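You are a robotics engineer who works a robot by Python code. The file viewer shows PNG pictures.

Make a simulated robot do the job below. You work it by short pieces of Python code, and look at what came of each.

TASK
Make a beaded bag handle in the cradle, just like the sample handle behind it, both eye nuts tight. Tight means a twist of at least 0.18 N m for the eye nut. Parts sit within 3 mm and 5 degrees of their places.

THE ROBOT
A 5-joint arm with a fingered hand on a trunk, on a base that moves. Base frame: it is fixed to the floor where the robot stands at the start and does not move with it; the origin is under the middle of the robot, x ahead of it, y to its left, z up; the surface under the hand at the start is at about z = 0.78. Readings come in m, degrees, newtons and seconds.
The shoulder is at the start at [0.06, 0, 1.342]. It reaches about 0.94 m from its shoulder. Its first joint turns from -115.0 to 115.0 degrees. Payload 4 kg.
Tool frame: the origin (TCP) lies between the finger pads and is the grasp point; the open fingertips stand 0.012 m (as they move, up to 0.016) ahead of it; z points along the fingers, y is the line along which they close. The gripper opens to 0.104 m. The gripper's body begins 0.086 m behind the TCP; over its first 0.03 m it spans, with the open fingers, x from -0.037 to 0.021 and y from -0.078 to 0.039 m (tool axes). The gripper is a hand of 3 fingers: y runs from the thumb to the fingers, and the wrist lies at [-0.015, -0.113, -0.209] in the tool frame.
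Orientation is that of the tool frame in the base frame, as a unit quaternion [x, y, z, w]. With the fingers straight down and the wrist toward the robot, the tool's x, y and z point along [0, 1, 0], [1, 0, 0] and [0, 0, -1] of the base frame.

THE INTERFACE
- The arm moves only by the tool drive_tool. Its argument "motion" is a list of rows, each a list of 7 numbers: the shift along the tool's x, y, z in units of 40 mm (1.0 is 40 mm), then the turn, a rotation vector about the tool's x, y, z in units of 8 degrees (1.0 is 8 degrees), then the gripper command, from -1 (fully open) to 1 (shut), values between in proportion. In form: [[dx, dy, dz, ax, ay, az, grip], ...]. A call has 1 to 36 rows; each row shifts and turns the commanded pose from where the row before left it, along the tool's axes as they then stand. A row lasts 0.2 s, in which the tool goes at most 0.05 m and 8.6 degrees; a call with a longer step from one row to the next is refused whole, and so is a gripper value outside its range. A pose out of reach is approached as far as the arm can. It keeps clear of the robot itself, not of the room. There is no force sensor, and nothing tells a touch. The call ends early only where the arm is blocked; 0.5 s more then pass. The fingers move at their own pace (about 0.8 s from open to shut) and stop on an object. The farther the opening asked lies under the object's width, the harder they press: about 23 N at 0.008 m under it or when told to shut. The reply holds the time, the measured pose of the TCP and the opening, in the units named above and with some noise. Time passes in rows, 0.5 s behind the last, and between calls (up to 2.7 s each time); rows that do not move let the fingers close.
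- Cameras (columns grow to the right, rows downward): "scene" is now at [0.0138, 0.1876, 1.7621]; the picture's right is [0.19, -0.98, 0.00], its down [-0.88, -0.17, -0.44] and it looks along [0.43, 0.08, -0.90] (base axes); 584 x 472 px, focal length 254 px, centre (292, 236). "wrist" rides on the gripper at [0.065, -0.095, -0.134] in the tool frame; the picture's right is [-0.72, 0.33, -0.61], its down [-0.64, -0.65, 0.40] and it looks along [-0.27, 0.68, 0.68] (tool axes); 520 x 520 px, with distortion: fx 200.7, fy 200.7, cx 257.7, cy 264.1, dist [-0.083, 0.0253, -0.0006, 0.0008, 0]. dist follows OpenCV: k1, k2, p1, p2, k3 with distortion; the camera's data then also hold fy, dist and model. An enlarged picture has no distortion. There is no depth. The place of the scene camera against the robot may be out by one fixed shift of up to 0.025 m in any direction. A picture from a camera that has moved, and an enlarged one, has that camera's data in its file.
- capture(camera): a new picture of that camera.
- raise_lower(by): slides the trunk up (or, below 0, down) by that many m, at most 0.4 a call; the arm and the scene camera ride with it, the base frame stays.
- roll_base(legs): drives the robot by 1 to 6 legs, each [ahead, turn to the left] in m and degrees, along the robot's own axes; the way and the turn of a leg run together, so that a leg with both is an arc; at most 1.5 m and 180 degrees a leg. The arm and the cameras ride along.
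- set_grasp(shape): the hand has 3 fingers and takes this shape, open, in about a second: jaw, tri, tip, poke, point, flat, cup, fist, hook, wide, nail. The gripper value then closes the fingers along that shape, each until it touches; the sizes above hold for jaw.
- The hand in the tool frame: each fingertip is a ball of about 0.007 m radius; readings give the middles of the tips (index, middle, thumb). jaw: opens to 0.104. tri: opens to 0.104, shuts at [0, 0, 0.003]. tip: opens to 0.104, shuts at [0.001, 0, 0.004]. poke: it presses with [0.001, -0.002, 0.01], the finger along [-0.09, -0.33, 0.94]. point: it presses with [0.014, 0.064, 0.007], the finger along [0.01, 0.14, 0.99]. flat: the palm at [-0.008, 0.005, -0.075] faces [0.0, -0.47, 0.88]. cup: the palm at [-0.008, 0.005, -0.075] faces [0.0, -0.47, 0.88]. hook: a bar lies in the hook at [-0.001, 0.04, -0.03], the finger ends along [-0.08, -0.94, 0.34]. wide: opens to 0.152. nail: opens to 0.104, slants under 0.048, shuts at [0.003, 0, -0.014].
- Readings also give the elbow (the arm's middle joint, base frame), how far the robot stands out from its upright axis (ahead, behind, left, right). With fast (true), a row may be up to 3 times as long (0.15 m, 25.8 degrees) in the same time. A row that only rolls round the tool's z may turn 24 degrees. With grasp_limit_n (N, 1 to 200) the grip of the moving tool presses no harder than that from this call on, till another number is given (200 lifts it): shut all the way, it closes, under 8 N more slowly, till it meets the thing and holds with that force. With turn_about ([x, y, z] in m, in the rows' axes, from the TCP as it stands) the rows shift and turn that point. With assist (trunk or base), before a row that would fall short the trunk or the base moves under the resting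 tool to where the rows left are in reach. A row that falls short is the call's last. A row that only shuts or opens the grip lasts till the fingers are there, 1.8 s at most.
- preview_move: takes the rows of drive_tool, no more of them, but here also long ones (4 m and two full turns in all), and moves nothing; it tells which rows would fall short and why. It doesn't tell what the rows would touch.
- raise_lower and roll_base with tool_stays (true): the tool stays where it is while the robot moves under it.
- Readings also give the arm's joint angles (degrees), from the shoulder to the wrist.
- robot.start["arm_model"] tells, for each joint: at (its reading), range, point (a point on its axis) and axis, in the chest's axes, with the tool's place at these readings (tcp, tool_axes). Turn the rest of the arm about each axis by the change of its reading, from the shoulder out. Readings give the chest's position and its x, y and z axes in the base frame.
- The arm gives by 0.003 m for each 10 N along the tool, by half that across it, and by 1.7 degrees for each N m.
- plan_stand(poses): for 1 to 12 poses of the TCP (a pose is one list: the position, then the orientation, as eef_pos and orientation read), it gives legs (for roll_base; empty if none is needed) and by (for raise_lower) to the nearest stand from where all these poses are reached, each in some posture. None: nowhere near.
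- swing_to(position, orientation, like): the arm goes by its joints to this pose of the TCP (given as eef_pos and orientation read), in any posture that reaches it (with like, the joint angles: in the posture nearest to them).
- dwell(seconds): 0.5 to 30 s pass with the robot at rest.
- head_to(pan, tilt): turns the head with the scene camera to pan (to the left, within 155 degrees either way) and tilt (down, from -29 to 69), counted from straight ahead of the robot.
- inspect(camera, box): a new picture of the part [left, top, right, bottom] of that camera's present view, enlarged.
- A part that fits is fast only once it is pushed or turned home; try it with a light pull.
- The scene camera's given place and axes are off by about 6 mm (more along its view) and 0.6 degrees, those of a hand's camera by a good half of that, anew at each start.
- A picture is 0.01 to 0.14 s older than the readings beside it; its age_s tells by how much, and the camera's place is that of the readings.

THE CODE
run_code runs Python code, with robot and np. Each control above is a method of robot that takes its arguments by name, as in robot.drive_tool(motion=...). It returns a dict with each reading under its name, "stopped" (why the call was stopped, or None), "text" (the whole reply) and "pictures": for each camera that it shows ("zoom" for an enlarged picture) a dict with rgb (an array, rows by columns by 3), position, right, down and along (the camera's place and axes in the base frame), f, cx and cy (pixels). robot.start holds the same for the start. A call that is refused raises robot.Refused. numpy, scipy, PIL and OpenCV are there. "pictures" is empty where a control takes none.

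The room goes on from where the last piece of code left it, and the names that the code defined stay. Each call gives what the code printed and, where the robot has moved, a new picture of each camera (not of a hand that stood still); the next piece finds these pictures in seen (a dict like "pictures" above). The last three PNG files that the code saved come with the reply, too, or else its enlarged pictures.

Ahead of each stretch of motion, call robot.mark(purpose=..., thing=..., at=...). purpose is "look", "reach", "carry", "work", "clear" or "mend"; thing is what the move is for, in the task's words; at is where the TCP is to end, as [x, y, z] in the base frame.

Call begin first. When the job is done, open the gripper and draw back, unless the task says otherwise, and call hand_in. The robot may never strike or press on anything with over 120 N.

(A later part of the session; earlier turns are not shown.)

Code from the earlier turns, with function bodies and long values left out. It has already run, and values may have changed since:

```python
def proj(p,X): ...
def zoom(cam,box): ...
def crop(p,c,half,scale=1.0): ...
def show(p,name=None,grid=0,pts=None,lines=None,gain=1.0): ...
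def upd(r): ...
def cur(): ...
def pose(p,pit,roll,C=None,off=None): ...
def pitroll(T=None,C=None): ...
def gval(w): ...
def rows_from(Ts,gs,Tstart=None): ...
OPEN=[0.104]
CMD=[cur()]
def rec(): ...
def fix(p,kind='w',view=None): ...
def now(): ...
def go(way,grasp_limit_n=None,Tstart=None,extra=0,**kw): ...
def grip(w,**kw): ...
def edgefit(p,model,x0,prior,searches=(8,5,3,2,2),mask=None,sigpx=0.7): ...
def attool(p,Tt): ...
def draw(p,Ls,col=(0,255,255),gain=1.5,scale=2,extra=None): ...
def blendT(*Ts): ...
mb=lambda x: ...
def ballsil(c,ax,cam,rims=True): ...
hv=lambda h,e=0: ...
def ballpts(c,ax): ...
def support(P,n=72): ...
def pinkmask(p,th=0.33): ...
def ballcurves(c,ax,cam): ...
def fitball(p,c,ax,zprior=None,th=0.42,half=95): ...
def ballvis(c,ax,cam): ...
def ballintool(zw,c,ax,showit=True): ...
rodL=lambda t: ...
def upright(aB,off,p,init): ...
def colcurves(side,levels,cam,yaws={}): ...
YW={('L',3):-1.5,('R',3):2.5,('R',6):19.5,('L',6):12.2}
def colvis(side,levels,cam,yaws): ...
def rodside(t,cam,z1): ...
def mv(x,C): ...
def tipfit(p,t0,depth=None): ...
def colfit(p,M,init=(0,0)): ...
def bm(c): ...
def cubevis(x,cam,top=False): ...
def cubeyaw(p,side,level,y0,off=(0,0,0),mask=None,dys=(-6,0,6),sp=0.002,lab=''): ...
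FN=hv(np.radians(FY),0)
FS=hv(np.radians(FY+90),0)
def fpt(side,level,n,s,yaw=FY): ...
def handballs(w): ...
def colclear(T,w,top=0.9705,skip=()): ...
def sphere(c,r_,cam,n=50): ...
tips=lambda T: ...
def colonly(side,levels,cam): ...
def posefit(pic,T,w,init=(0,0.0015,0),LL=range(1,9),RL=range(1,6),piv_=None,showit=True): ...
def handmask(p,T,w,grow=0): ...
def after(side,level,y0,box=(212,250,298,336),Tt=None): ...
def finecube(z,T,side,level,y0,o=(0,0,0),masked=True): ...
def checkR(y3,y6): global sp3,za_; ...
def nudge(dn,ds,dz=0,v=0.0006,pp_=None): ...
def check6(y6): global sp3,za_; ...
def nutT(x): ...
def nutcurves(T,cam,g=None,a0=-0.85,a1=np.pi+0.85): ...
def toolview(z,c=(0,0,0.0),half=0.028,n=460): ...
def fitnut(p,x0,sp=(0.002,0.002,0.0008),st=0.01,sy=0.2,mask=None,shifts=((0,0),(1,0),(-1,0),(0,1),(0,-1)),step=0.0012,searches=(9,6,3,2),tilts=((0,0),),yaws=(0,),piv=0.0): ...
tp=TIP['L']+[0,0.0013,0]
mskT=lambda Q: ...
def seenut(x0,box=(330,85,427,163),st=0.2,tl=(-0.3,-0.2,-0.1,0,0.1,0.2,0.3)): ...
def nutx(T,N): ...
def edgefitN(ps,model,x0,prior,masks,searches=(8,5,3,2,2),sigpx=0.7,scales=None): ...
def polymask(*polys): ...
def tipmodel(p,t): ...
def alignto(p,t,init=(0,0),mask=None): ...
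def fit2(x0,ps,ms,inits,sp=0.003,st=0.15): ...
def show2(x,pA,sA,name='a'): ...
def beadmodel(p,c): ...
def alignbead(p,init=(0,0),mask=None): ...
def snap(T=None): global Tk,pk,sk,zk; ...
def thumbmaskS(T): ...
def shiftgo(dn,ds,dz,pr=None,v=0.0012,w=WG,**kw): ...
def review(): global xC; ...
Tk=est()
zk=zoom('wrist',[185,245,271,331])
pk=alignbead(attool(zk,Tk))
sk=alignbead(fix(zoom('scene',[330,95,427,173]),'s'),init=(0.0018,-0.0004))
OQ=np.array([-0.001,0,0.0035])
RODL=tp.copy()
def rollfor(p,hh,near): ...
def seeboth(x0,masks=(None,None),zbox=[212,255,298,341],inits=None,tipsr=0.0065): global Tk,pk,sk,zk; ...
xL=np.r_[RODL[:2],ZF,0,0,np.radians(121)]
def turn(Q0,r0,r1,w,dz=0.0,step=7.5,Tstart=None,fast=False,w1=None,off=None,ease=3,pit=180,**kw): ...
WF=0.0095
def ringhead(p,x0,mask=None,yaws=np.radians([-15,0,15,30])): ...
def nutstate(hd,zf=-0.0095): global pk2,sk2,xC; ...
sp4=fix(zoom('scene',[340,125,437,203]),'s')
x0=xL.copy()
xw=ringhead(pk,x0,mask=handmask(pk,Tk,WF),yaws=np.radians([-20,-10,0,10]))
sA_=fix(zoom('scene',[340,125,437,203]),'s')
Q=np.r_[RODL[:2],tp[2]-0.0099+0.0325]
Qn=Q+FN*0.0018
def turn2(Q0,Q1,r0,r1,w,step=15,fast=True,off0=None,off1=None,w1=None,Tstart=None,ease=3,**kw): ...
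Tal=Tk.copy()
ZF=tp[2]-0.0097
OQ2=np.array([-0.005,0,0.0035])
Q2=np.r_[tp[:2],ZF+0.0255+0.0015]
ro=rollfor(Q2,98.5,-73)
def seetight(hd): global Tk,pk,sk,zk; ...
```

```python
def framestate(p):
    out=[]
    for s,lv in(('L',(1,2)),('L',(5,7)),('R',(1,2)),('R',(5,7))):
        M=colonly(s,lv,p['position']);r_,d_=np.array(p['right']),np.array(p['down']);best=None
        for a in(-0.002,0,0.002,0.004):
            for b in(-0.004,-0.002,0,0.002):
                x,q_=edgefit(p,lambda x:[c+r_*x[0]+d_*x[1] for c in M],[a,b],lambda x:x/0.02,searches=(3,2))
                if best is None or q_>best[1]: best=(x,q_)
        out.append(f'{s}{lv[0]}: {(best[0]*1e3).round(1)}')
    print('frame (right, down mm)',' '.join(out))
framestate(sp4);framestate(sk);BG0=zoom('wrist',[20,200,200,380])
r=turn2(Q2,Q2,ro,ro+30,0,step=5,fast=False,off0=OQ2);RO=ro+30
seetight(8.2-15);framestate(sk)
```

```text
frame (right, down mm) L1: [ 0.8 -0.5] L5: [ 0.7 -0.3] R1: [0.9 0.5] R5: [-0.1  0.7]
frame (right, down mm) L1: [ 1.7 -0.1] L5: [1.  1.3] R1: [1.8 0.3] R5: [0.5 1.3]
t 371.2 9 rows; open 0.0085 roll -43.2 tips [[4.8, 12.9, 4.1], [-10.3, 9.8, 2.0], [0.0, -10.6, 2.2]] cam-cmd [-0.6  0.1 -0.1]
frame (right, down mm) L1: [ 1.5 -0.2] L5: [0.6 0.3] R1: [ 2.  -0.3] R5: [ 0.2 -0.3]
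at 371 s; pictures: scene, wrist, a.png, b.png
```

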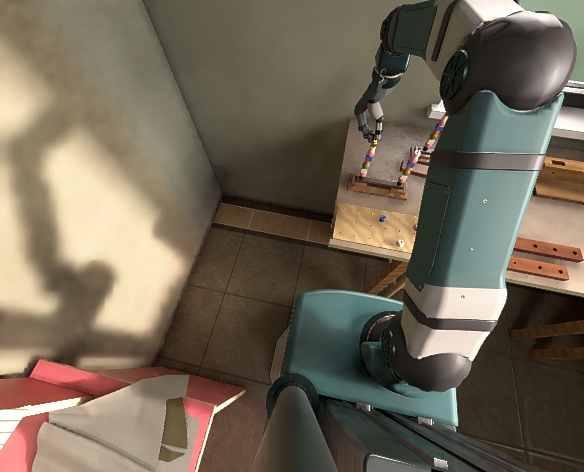

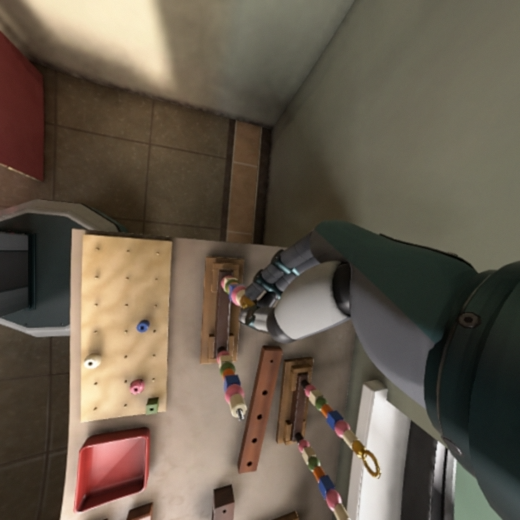

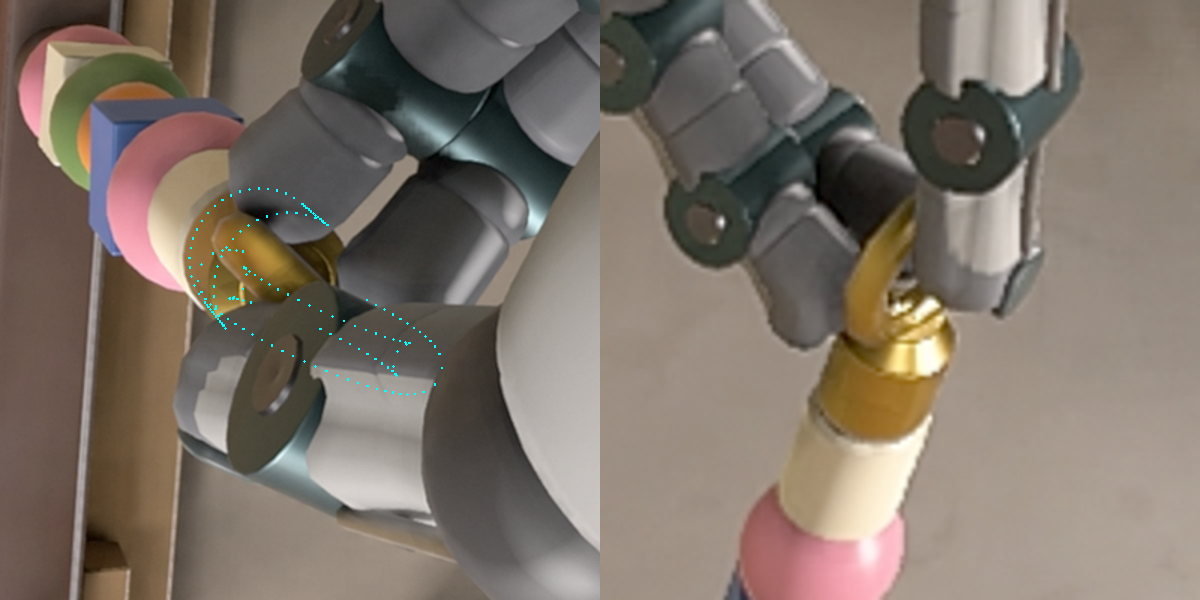

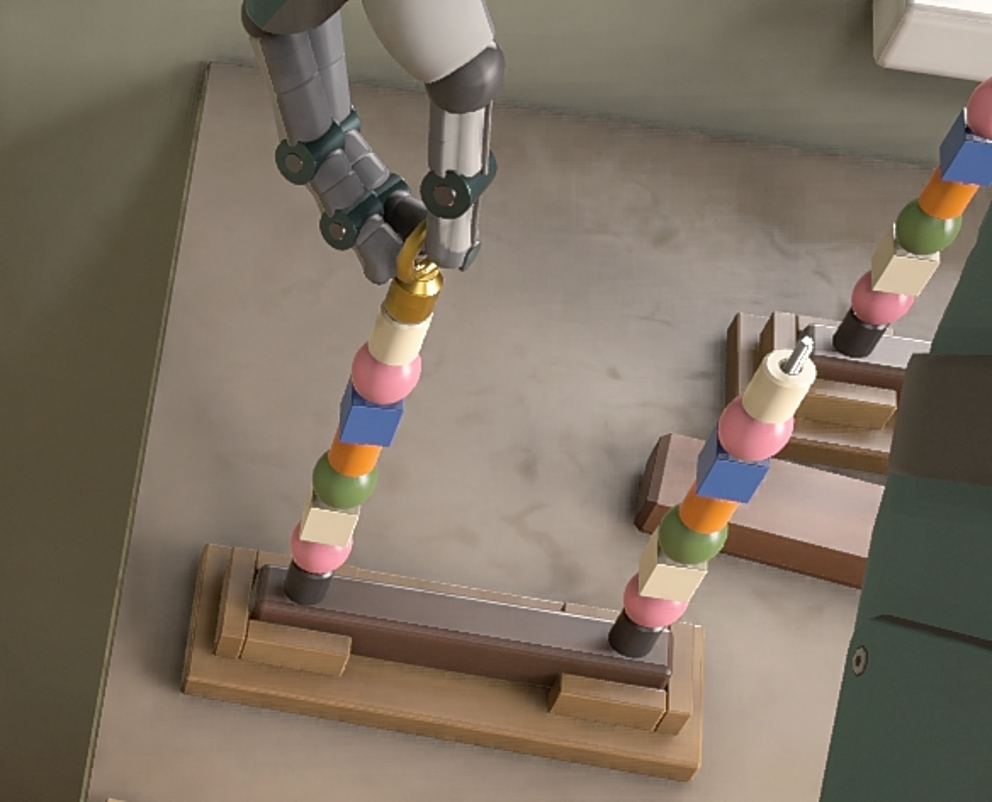

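```python
r=turn2(Q2,Q2-[0,0,0.0002],RO,RO+45,0,step=6,fast=False,off0=OQ2);RO+=45;Q2=Q2-[0,0,0.0002]
hx=lambda:np.degrees(np.arctan2(CMD[0][1,0],CMD[0][0,0]))
print('hand x heading',hx());seetight(hx());framestate(sk)
```

```text
t 373.7 10 rows; open 0.0086 roll 1.9 tips [[4.8, 12.9, 4.1], [-10.3, 9.8, 2.0], [0.0, -10.6, 2.2]] cam-cmd [ 0.6 -0.3  1.2]
hand x heading 108.88536584356237
frame (right, down mm) L1: [ 1.7 -0.8] L5: [ 0.8 -0.5] R1: [ 1.9 -0.4] R5: [ 0.1 -0.9]
at 374 s; pictures: scene, wrist, a.png, b.png
```

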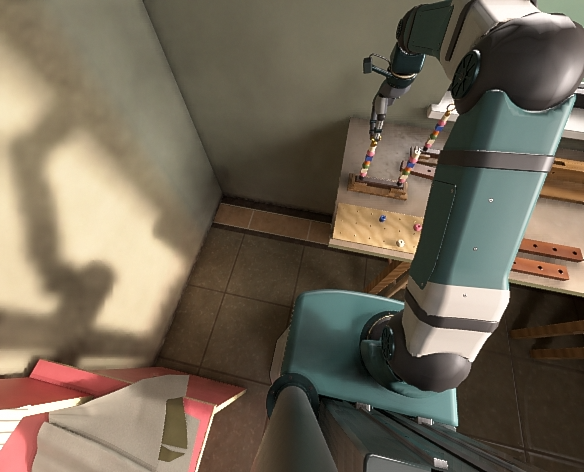

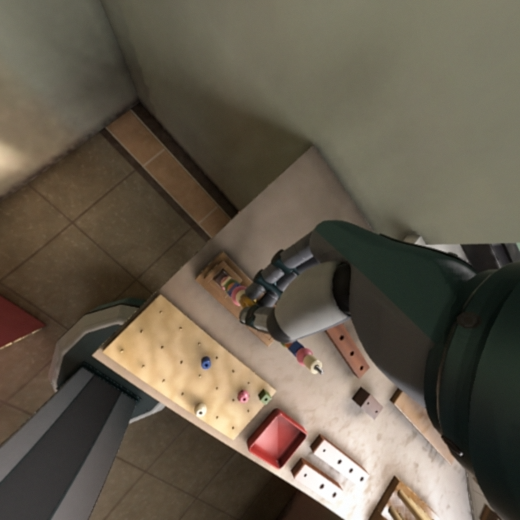

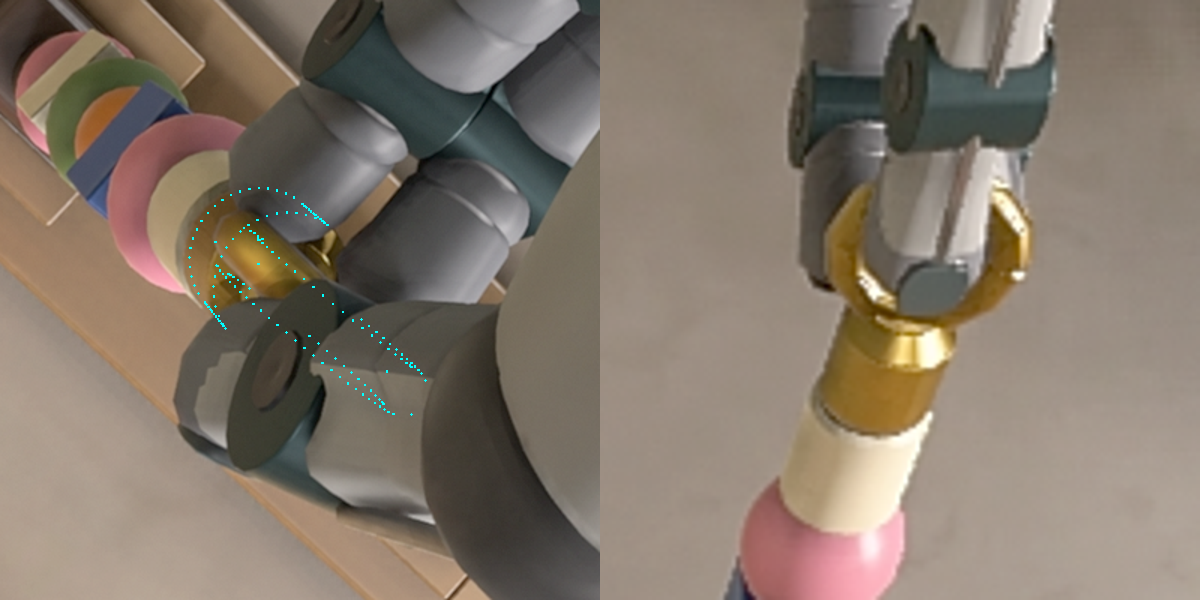

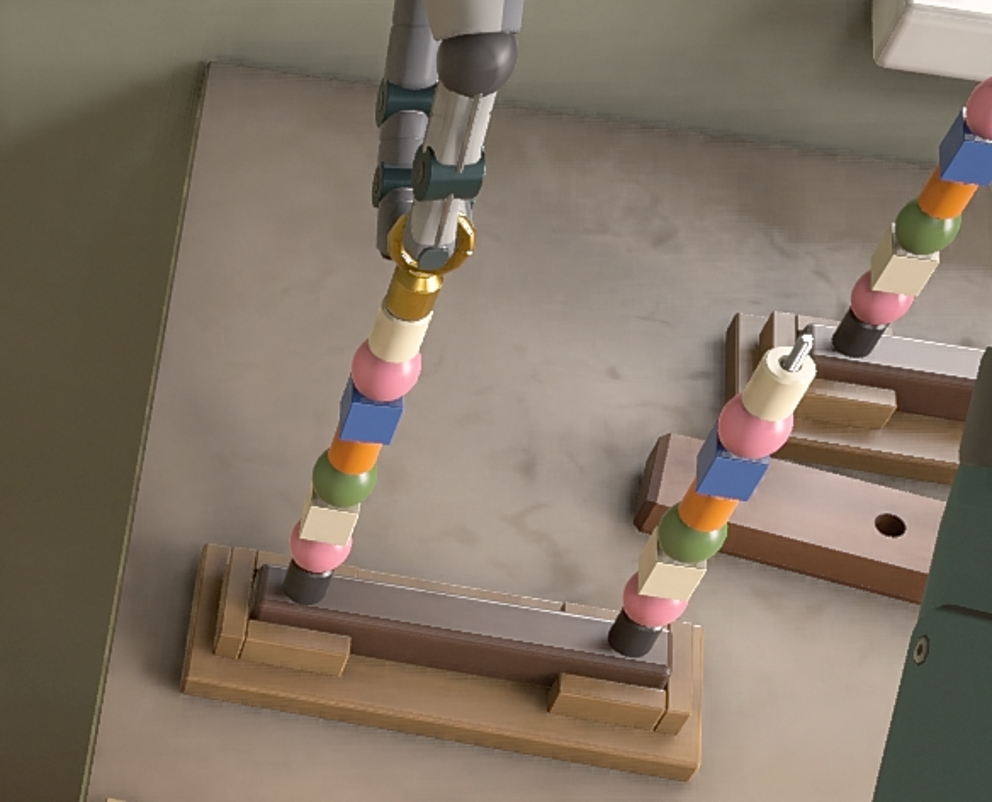

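```python
zk_prev=zk;r=turn2(Q2,Q2-[0,0,0.0001],RO,RO+45,0,step=6,fast=False,off0=OQ2);RO+=45;Q2=Q2-[0,0,0.0001]
print('hand x heading',hx());seetight(hx());framestate(sk)
```

```text
t 375.9 10 rows; open 0.0086 roll 46.6 tips [[4.8, 12.9, 4.1], [-10.3, 9.8, 2.0], [0.0, -10.6, 2.2]] cam-cmd [ 0.9 -2.1 -0.2]
hand x heading 61.43996658005674
frame (right, down mm) L1: [ 1.1 -0.8] L5: [ 1.  -1.1] R1: [ 1.2 -0.1] R5: [ 0.1 -1. ]
at 376 s; pictures: scene, wrist, a.png, b.png
```

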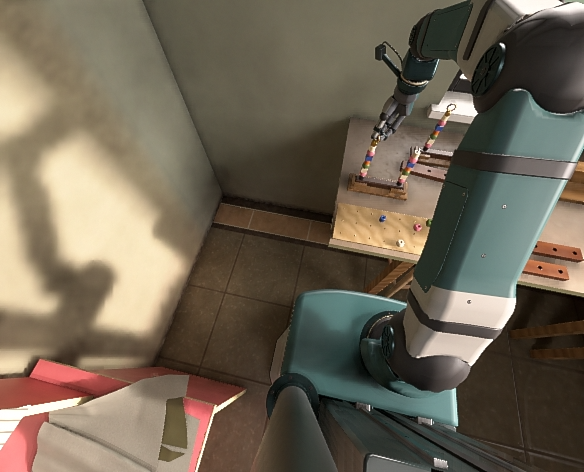

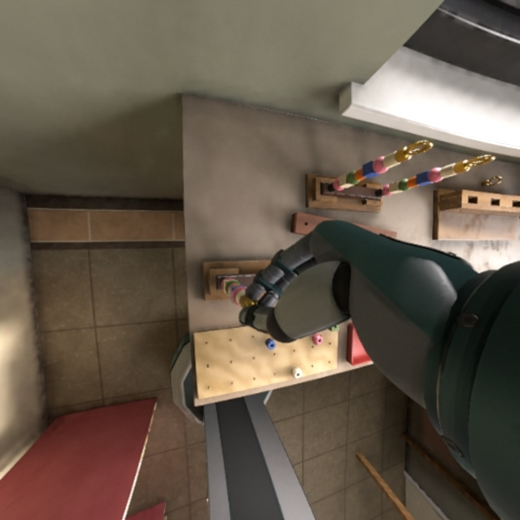

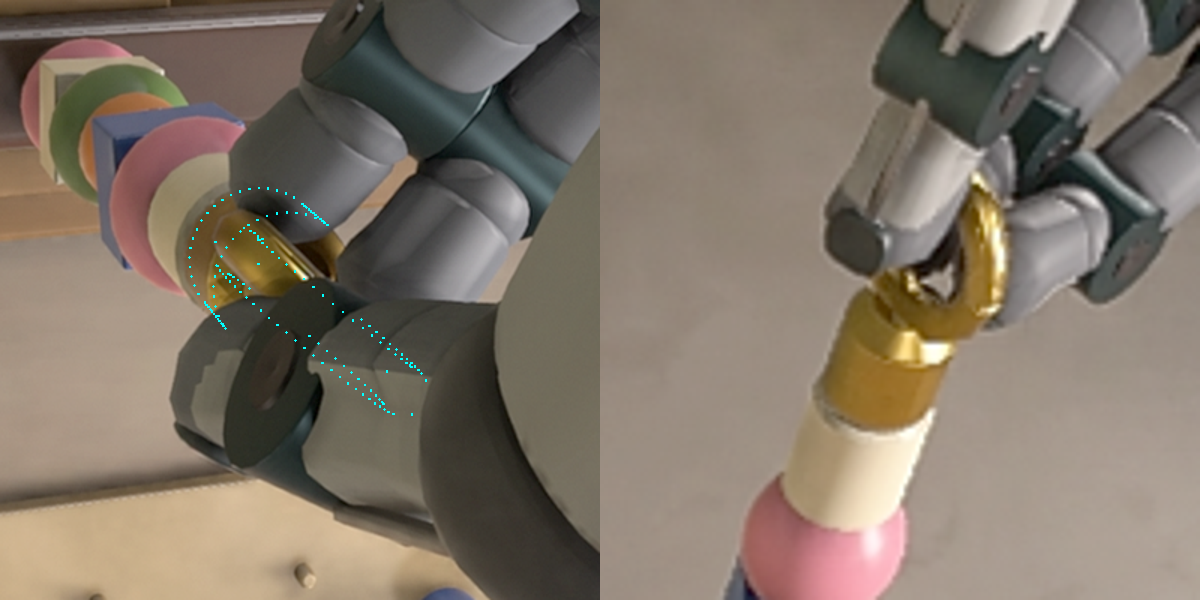

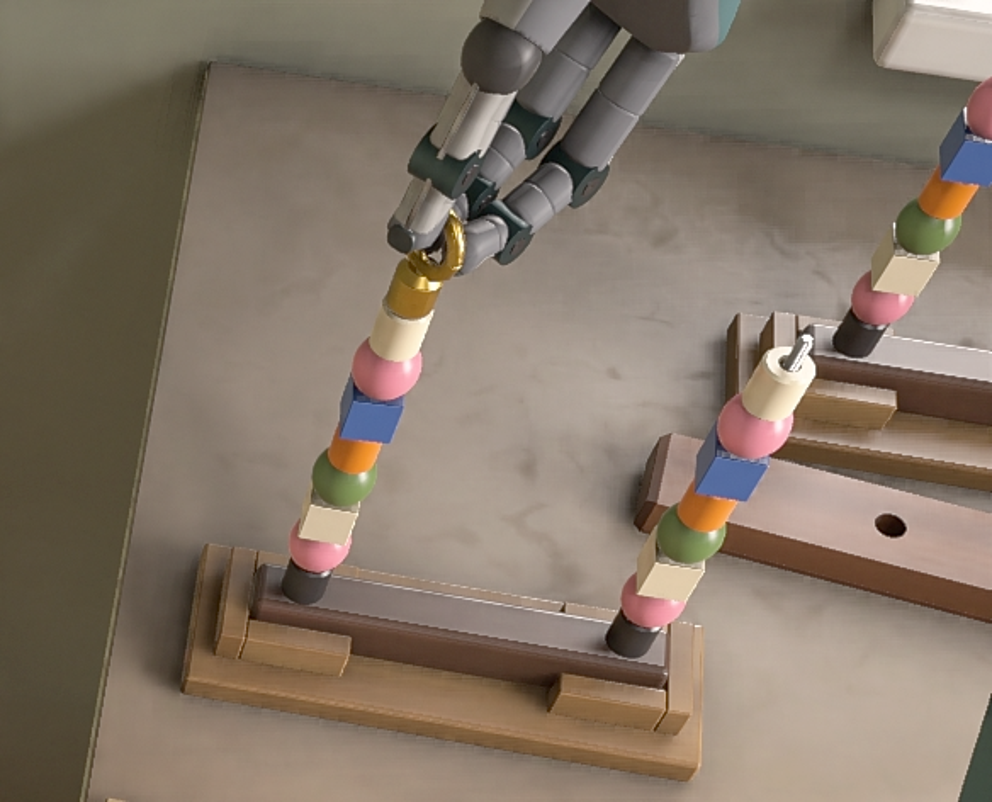

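```python
def step(d,dz=-0.0001,st=6):
    global RO,Q2,zk_prev
    zk_prev=zk;r=turn2(Q2,Q2+[0,0,dz],RO,RO+d,0,step=st,fast=False,off0=OQ2);RO+=d;Q2=Q2+[0,0,dz]
    print('hand x heading',round(hx(),1));seetight(hx());framestate(sk)
step(45)
```

```text
t 378.1 10 rows; open 0.0083 roll 91.9 tips [[4.8, 12.9, 4.1], [-10.4, 9.1, 1.8], [-0.4, -10.1, 3.3]] cam-cmd [-1.  -1.7  1.1]
hand x heading 16.1
frame (right, down mm) L1: [ 1.4 -0.8] L5: [ 1.3 -0.7] R1: [1.4 0. ] R5: [ 0.3 -0.5]
at 378 s; pictures: scene, wrist, a.png, b.png
```

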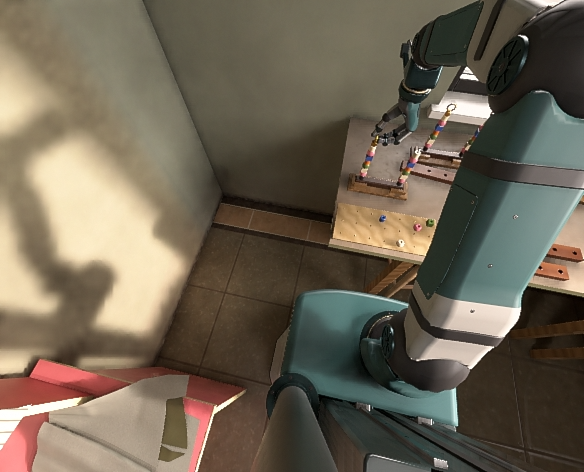

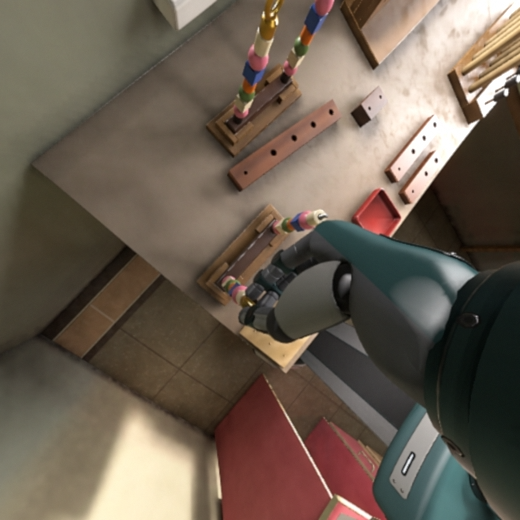

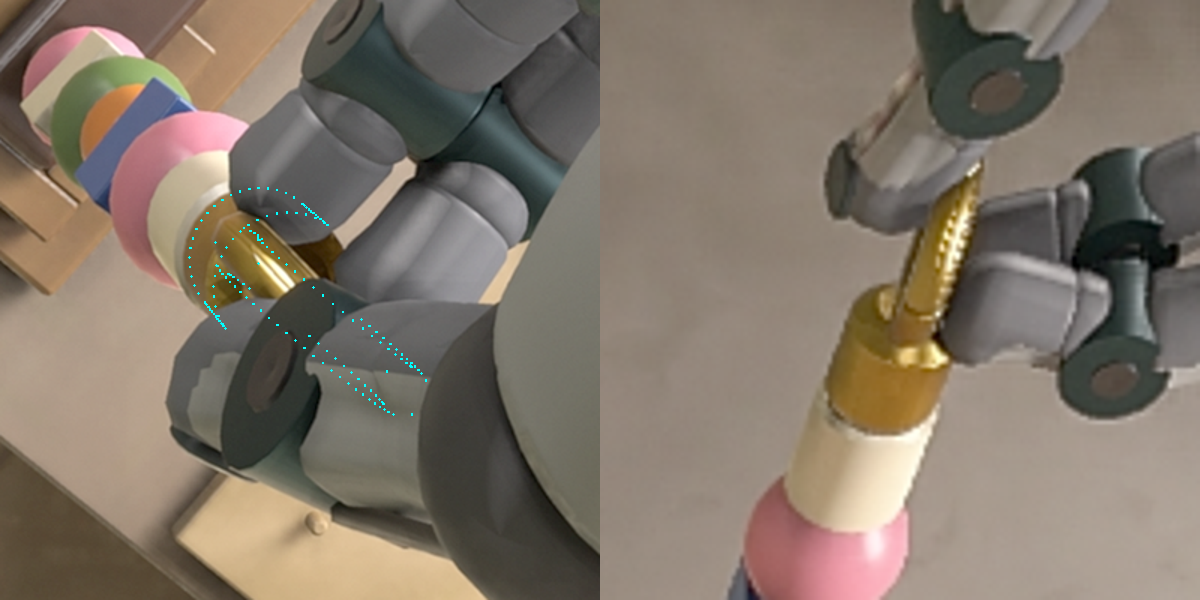

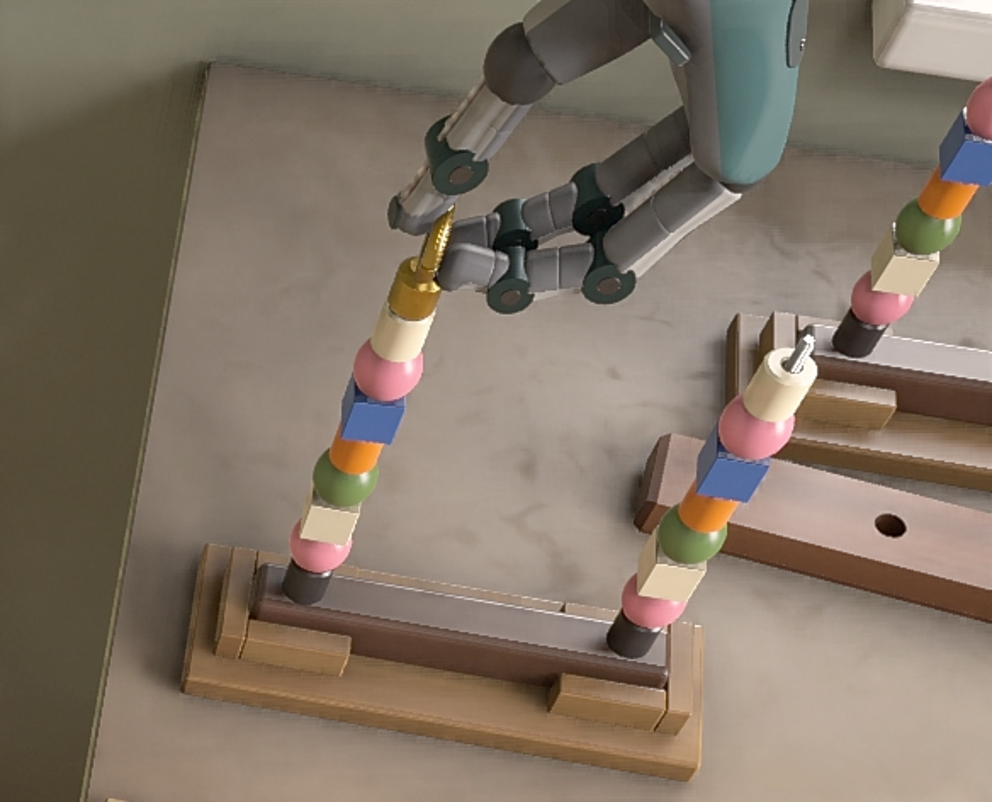

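```python
step(40)
```

```text
t 380.1 9 rows; open 0.0083 roll 132.0 tips [[5.5, 12.2, 4.0], [-9.2, 9.0, 1.6], [-0.4, -10.1, 3.3]] cam-cmd [-3.2 -2.2 -0.3]
hand x heading -22.2
frame (right, down mm) L1: [ 1.9 -1.2] L5: [ 2.3 -0.6] R1: [1.8 0.3] R5: [1.4 0.7]
at 380 s; pictures: scene, wrist, a.png, b.png
```

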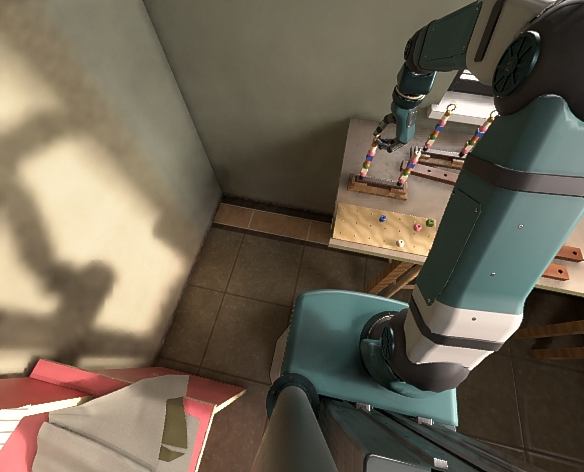

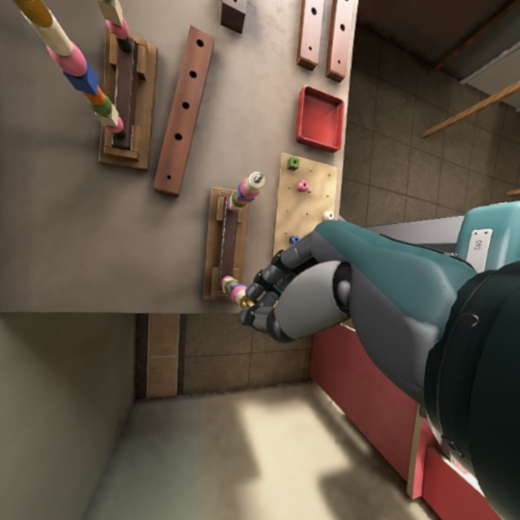

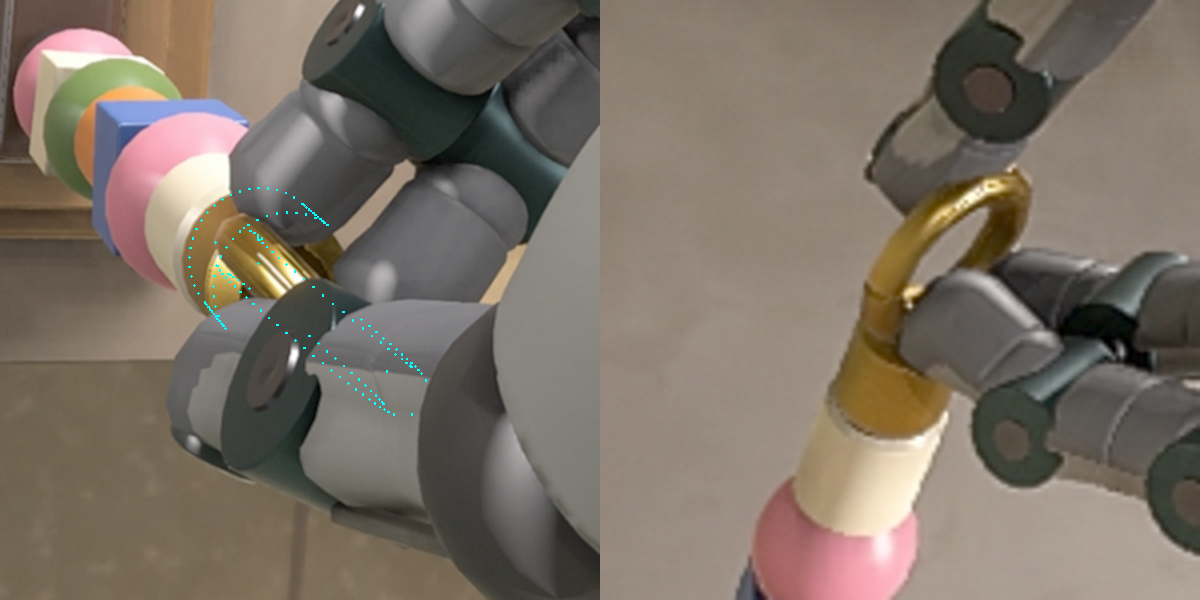

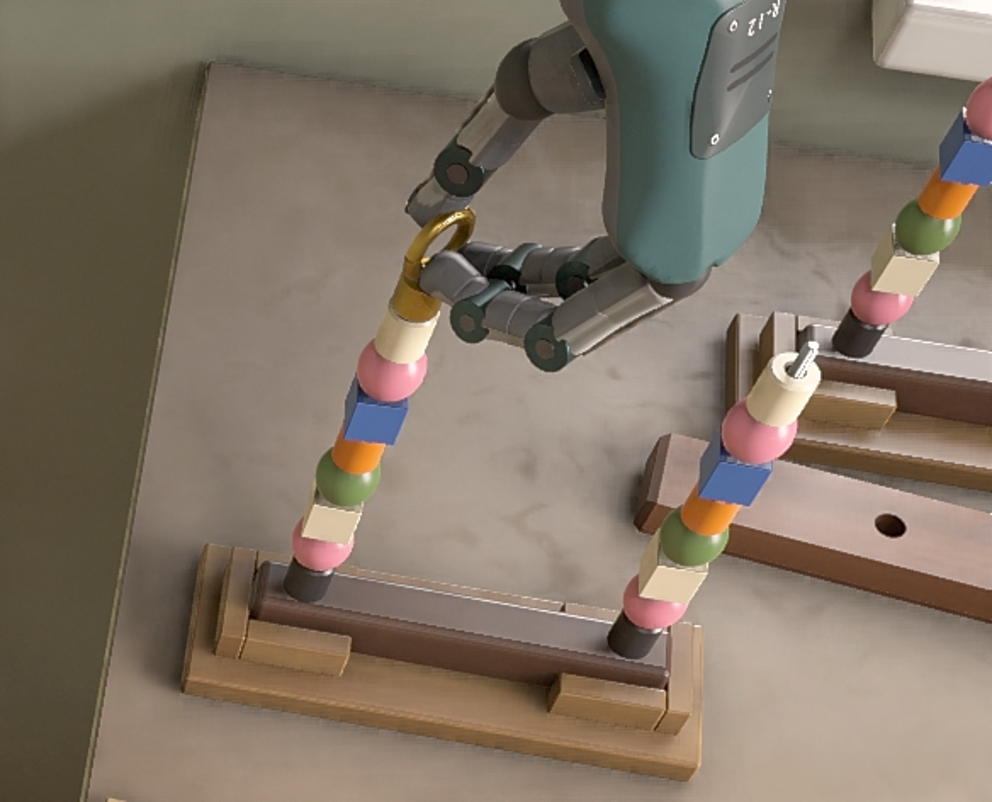

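```python
step(171.5-RO)
```

```text
t 382.3 9 rows; open 0.0083 roll 171.5 tips [[5.5, 12.2, 4.0], [-9.2, 9.0, 1.6], [0.1, -10.2, 2.0]] cam-cmd [-4.1 -0.5  1.4]
hand x heading -59.3
frame (right, down mm) L1: [ 2.1 -0.8] L5: [ 2.6 -0. ] R1: [2.1 0.6] R5: [1.7 1.3]
at 382 s; pictures: scene, wrist, a.png, b.png
```

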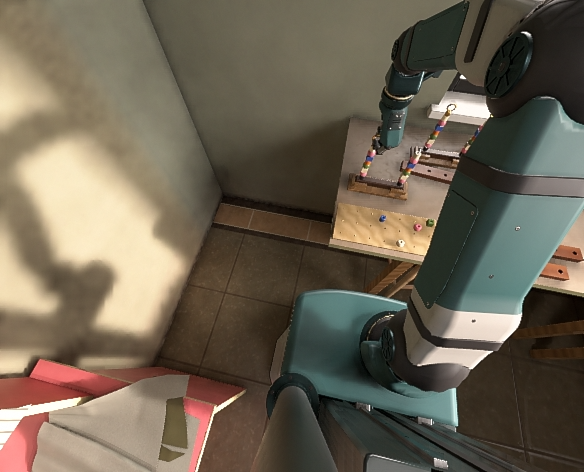

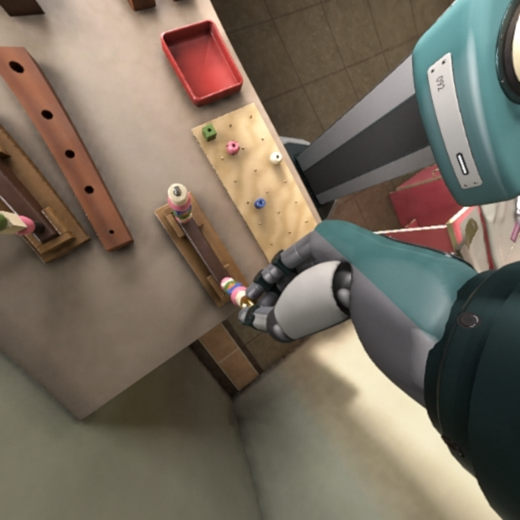

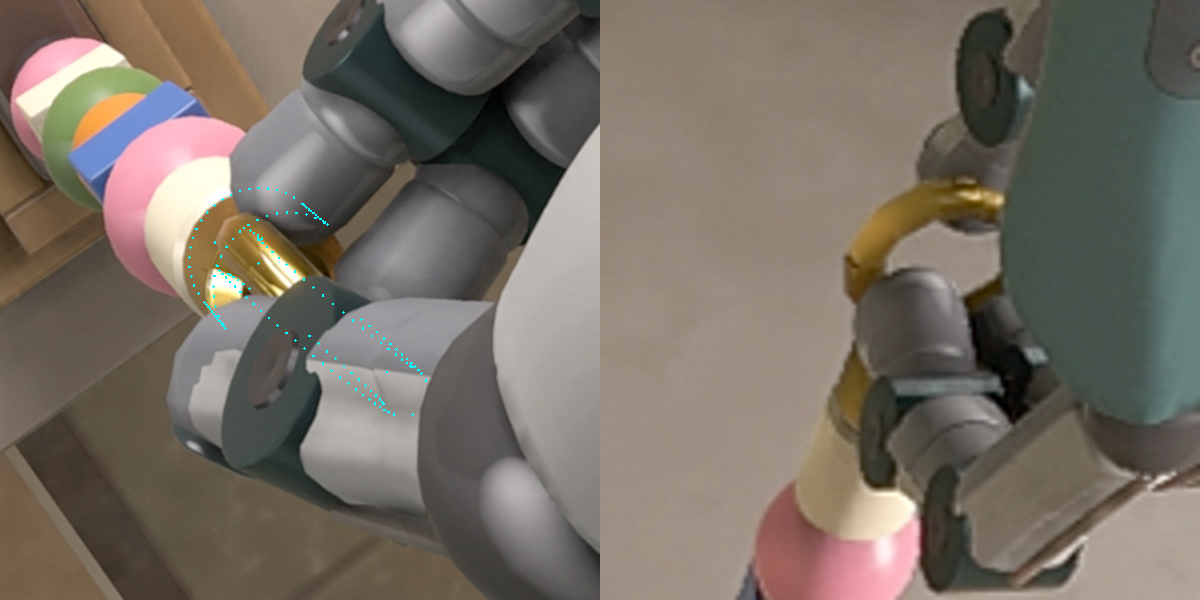

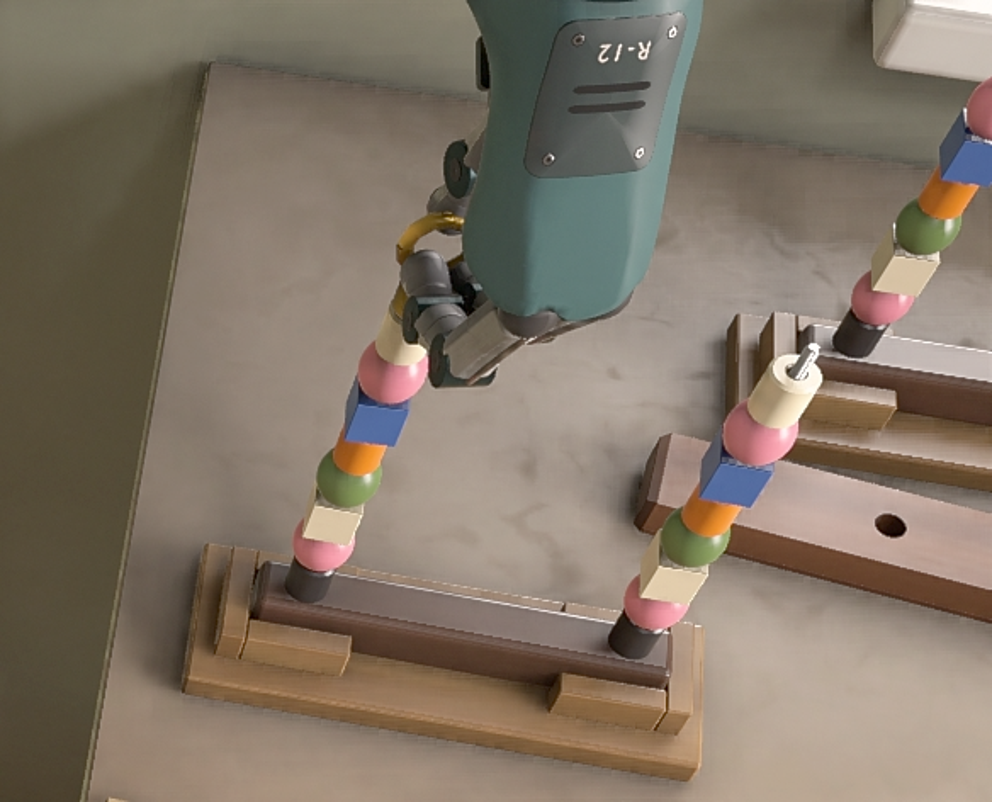

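```python
robot.mark(purpose='work',thing='first eye nut: tighten it',at=pose(Q2,180,-7,off=OQ2)[0][:3,3].round(4).tolist())
grip(0.042);Tc=blendT(now(),now(),cur());Qs=(Tc@np.r_[OQ2,1])[:3];ro=rollfor(Q2,28,-7);print(Qs-Q2,ro)
r=turn2(Qs,Q2,pitroll(Tc)[1],ro,0.042,off0=OQ2,Tstart=Tc,w1=0.036);RO=ro
xL[:3]=np.r_[tp[:2],tp[2]-0.0103];xL[5]=np.radians(118);seeboth(xL);nutstate(118,-0.0103)
show(draw(crop(sk,proj(sk,xL[:3]+[0,0,0.002]),36),[],scale=10,gain=1.4),'c')
sp4=fix(zoom('scene',[340,125,437,203]),'s');framestate(sp4);ims=[cubeyaw(sp4,*k,14,sp=0.002)[1] for k in YW]
```

```text
t 383.9 open 0.0414 [[0.006, 0.0283, 0.004], [-0.0118, 0.0283, 0.0043], [-0.0001, -0.0293, 0.0026]] [0.515, 0.5036, 0.9879]
[-0.0022 -0.0017 -0.0004] -7.233141005579547
t 387.3 15 rows; open 0.0382 roll -7.3 tips [[6.4, 25.3, 3.7], [-11.7, 24.6, 3.9], [0.1, -26.6, 2.4]] cam-cmd [ 1.2  0.6 -0.9]
bead shows off [-1.03  1.52] 0.43
bead shows off [0.97 0.46] 0.82
fit [0.74 0.68] foot - tip n,s,z [ -0.01   0.14 -10.25] axis n,s deg [-0.1  0.2] heading 110.4
frame (right, down mm) L1: [ 1.7 -0.4] L5: [1.5 0. ] R1: [1.7 0.6] R5: [0.7 0.7]
 L 3 fit 0.82 off [ 0.4 -0.5  0.7] yaw 13.3
 R 3 fit 0.98 off [-0.2 -0.7  0. ] yaw 14.7
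 R 6 fit 0.9 off [ 0.1 -0.6 -0.5] yaw 12.9
 L 6 fit 0.95 off [ 0.6 -1.3 -0.4] yaw 16.6
at 387 s; pictures: scene, wrist, a.png, b.png, c.png
```

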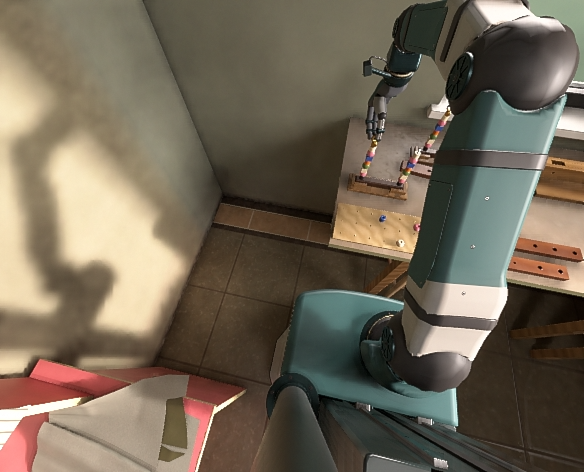

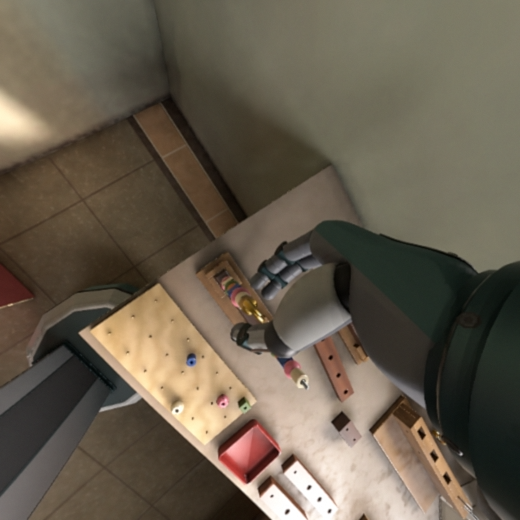

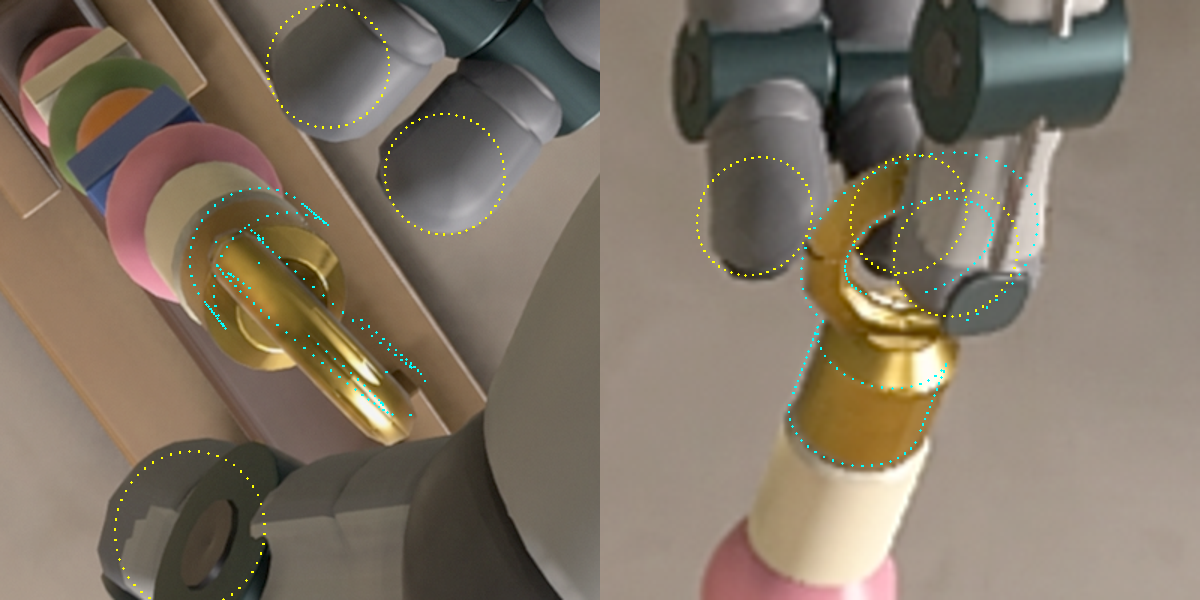

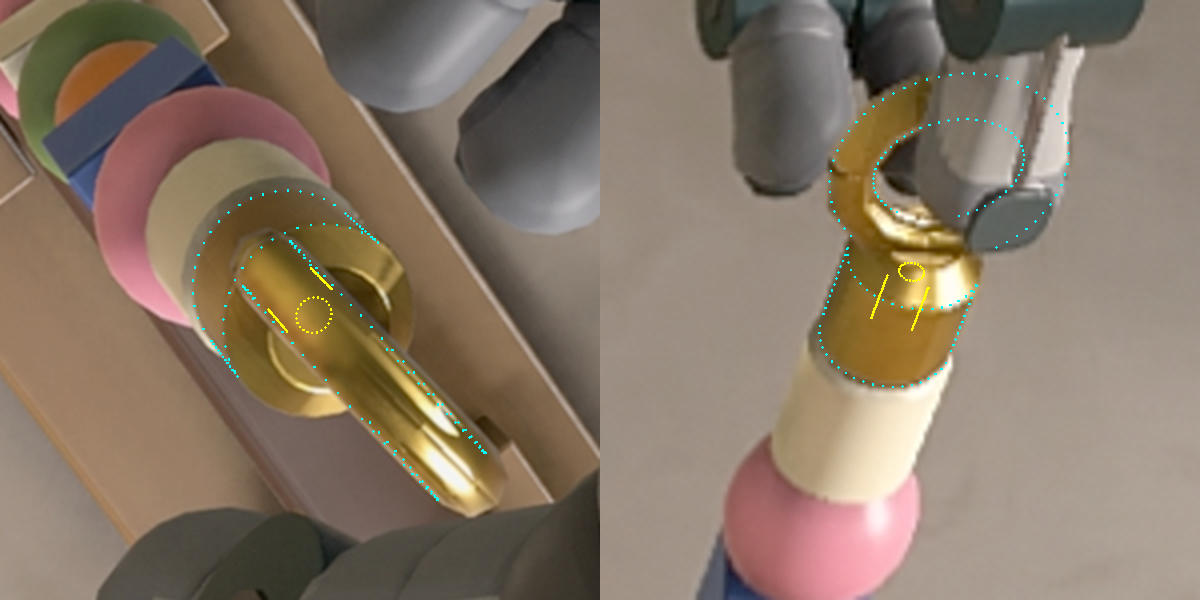

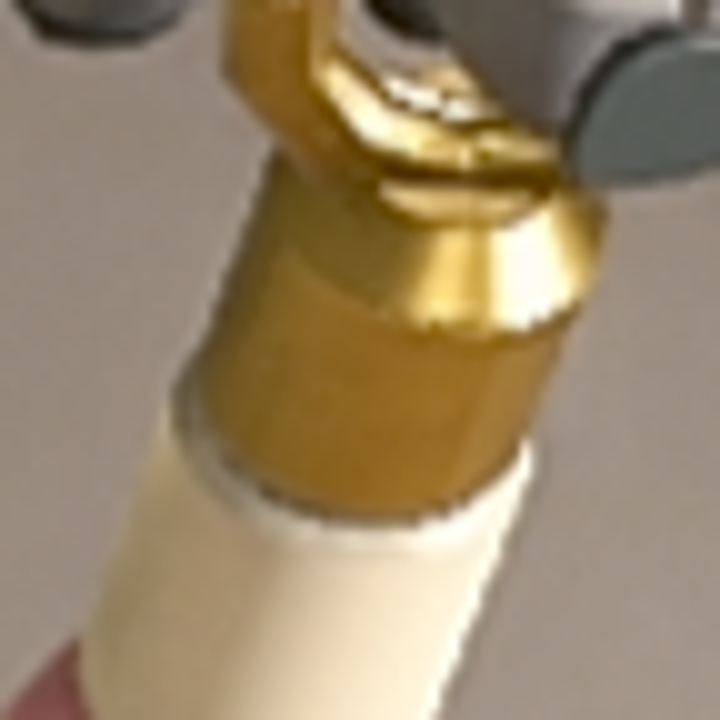

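```python
Tal=Tk.copy();Tal[:3,3]+=pk2['position']-np.array(pk['position']);ZF=tp[2]-0.0103;print((Tal[:3,3]-Tk[:3,3])*1e3)
Q2=np.r_[tp[:2],ZF+0.0255+0.0015];RO=rollfor(Q2,22,-2)
r=go([(*Q2,180,RO,0.02)],off=OQ2,v=0.003,w=3,acc=0.002,Tstart=Tal)
r=grip(0.0,grasp_limit_n=200);zk=zoom('wrist',[212,255,298,341]);zk_ref=zk
step(35);show(np.hstack([draw(crop(zk_ref,(230,290),140),[],scale=2.1,gain=1.4),draw(crop(zk,(230,290),140),[],scale=2.1,gain=1.4)]),'c')
```

```text
[1.4785 1.0658 0.1938]
t 388.6 pos [0.5167 0.5154 0.9897] err mm [ 0.  -1.3  0.9] deg [ 0.08 -0.01 -0.1 ] open 0.0222
   cam-cmd mm [ 0.1 -0.9  1.5] deg [ 0.06 -0.11 -0.3 ] 4 rows
t 389.3 open 0.0108 [[0.0062, 0.0099, 0.0038], [-0.0113, 0.0099, 0.0043], [0.0, -0.018, 0.0027]] [0.5166, 0.5154, 0.9897]
t 392.0 9 rows; open 0.0032 roll 33.1 tips [[4.4, 1.5, 1.8], [-11.3, 5.7, 2.6], [-1.1, -14.8, 2.8]] cam-cmd [ 1.8 -2.2  2.3]
hand x heading 75.3
frame (right, down mm) L1: [1.2 0.4] L5: [0.3 1.2] R1: [ 1.8 -0.1] R5: [0.1 0.5]
at 392 s; pictures: scene, wrist, a.png, b.png, c.png
```

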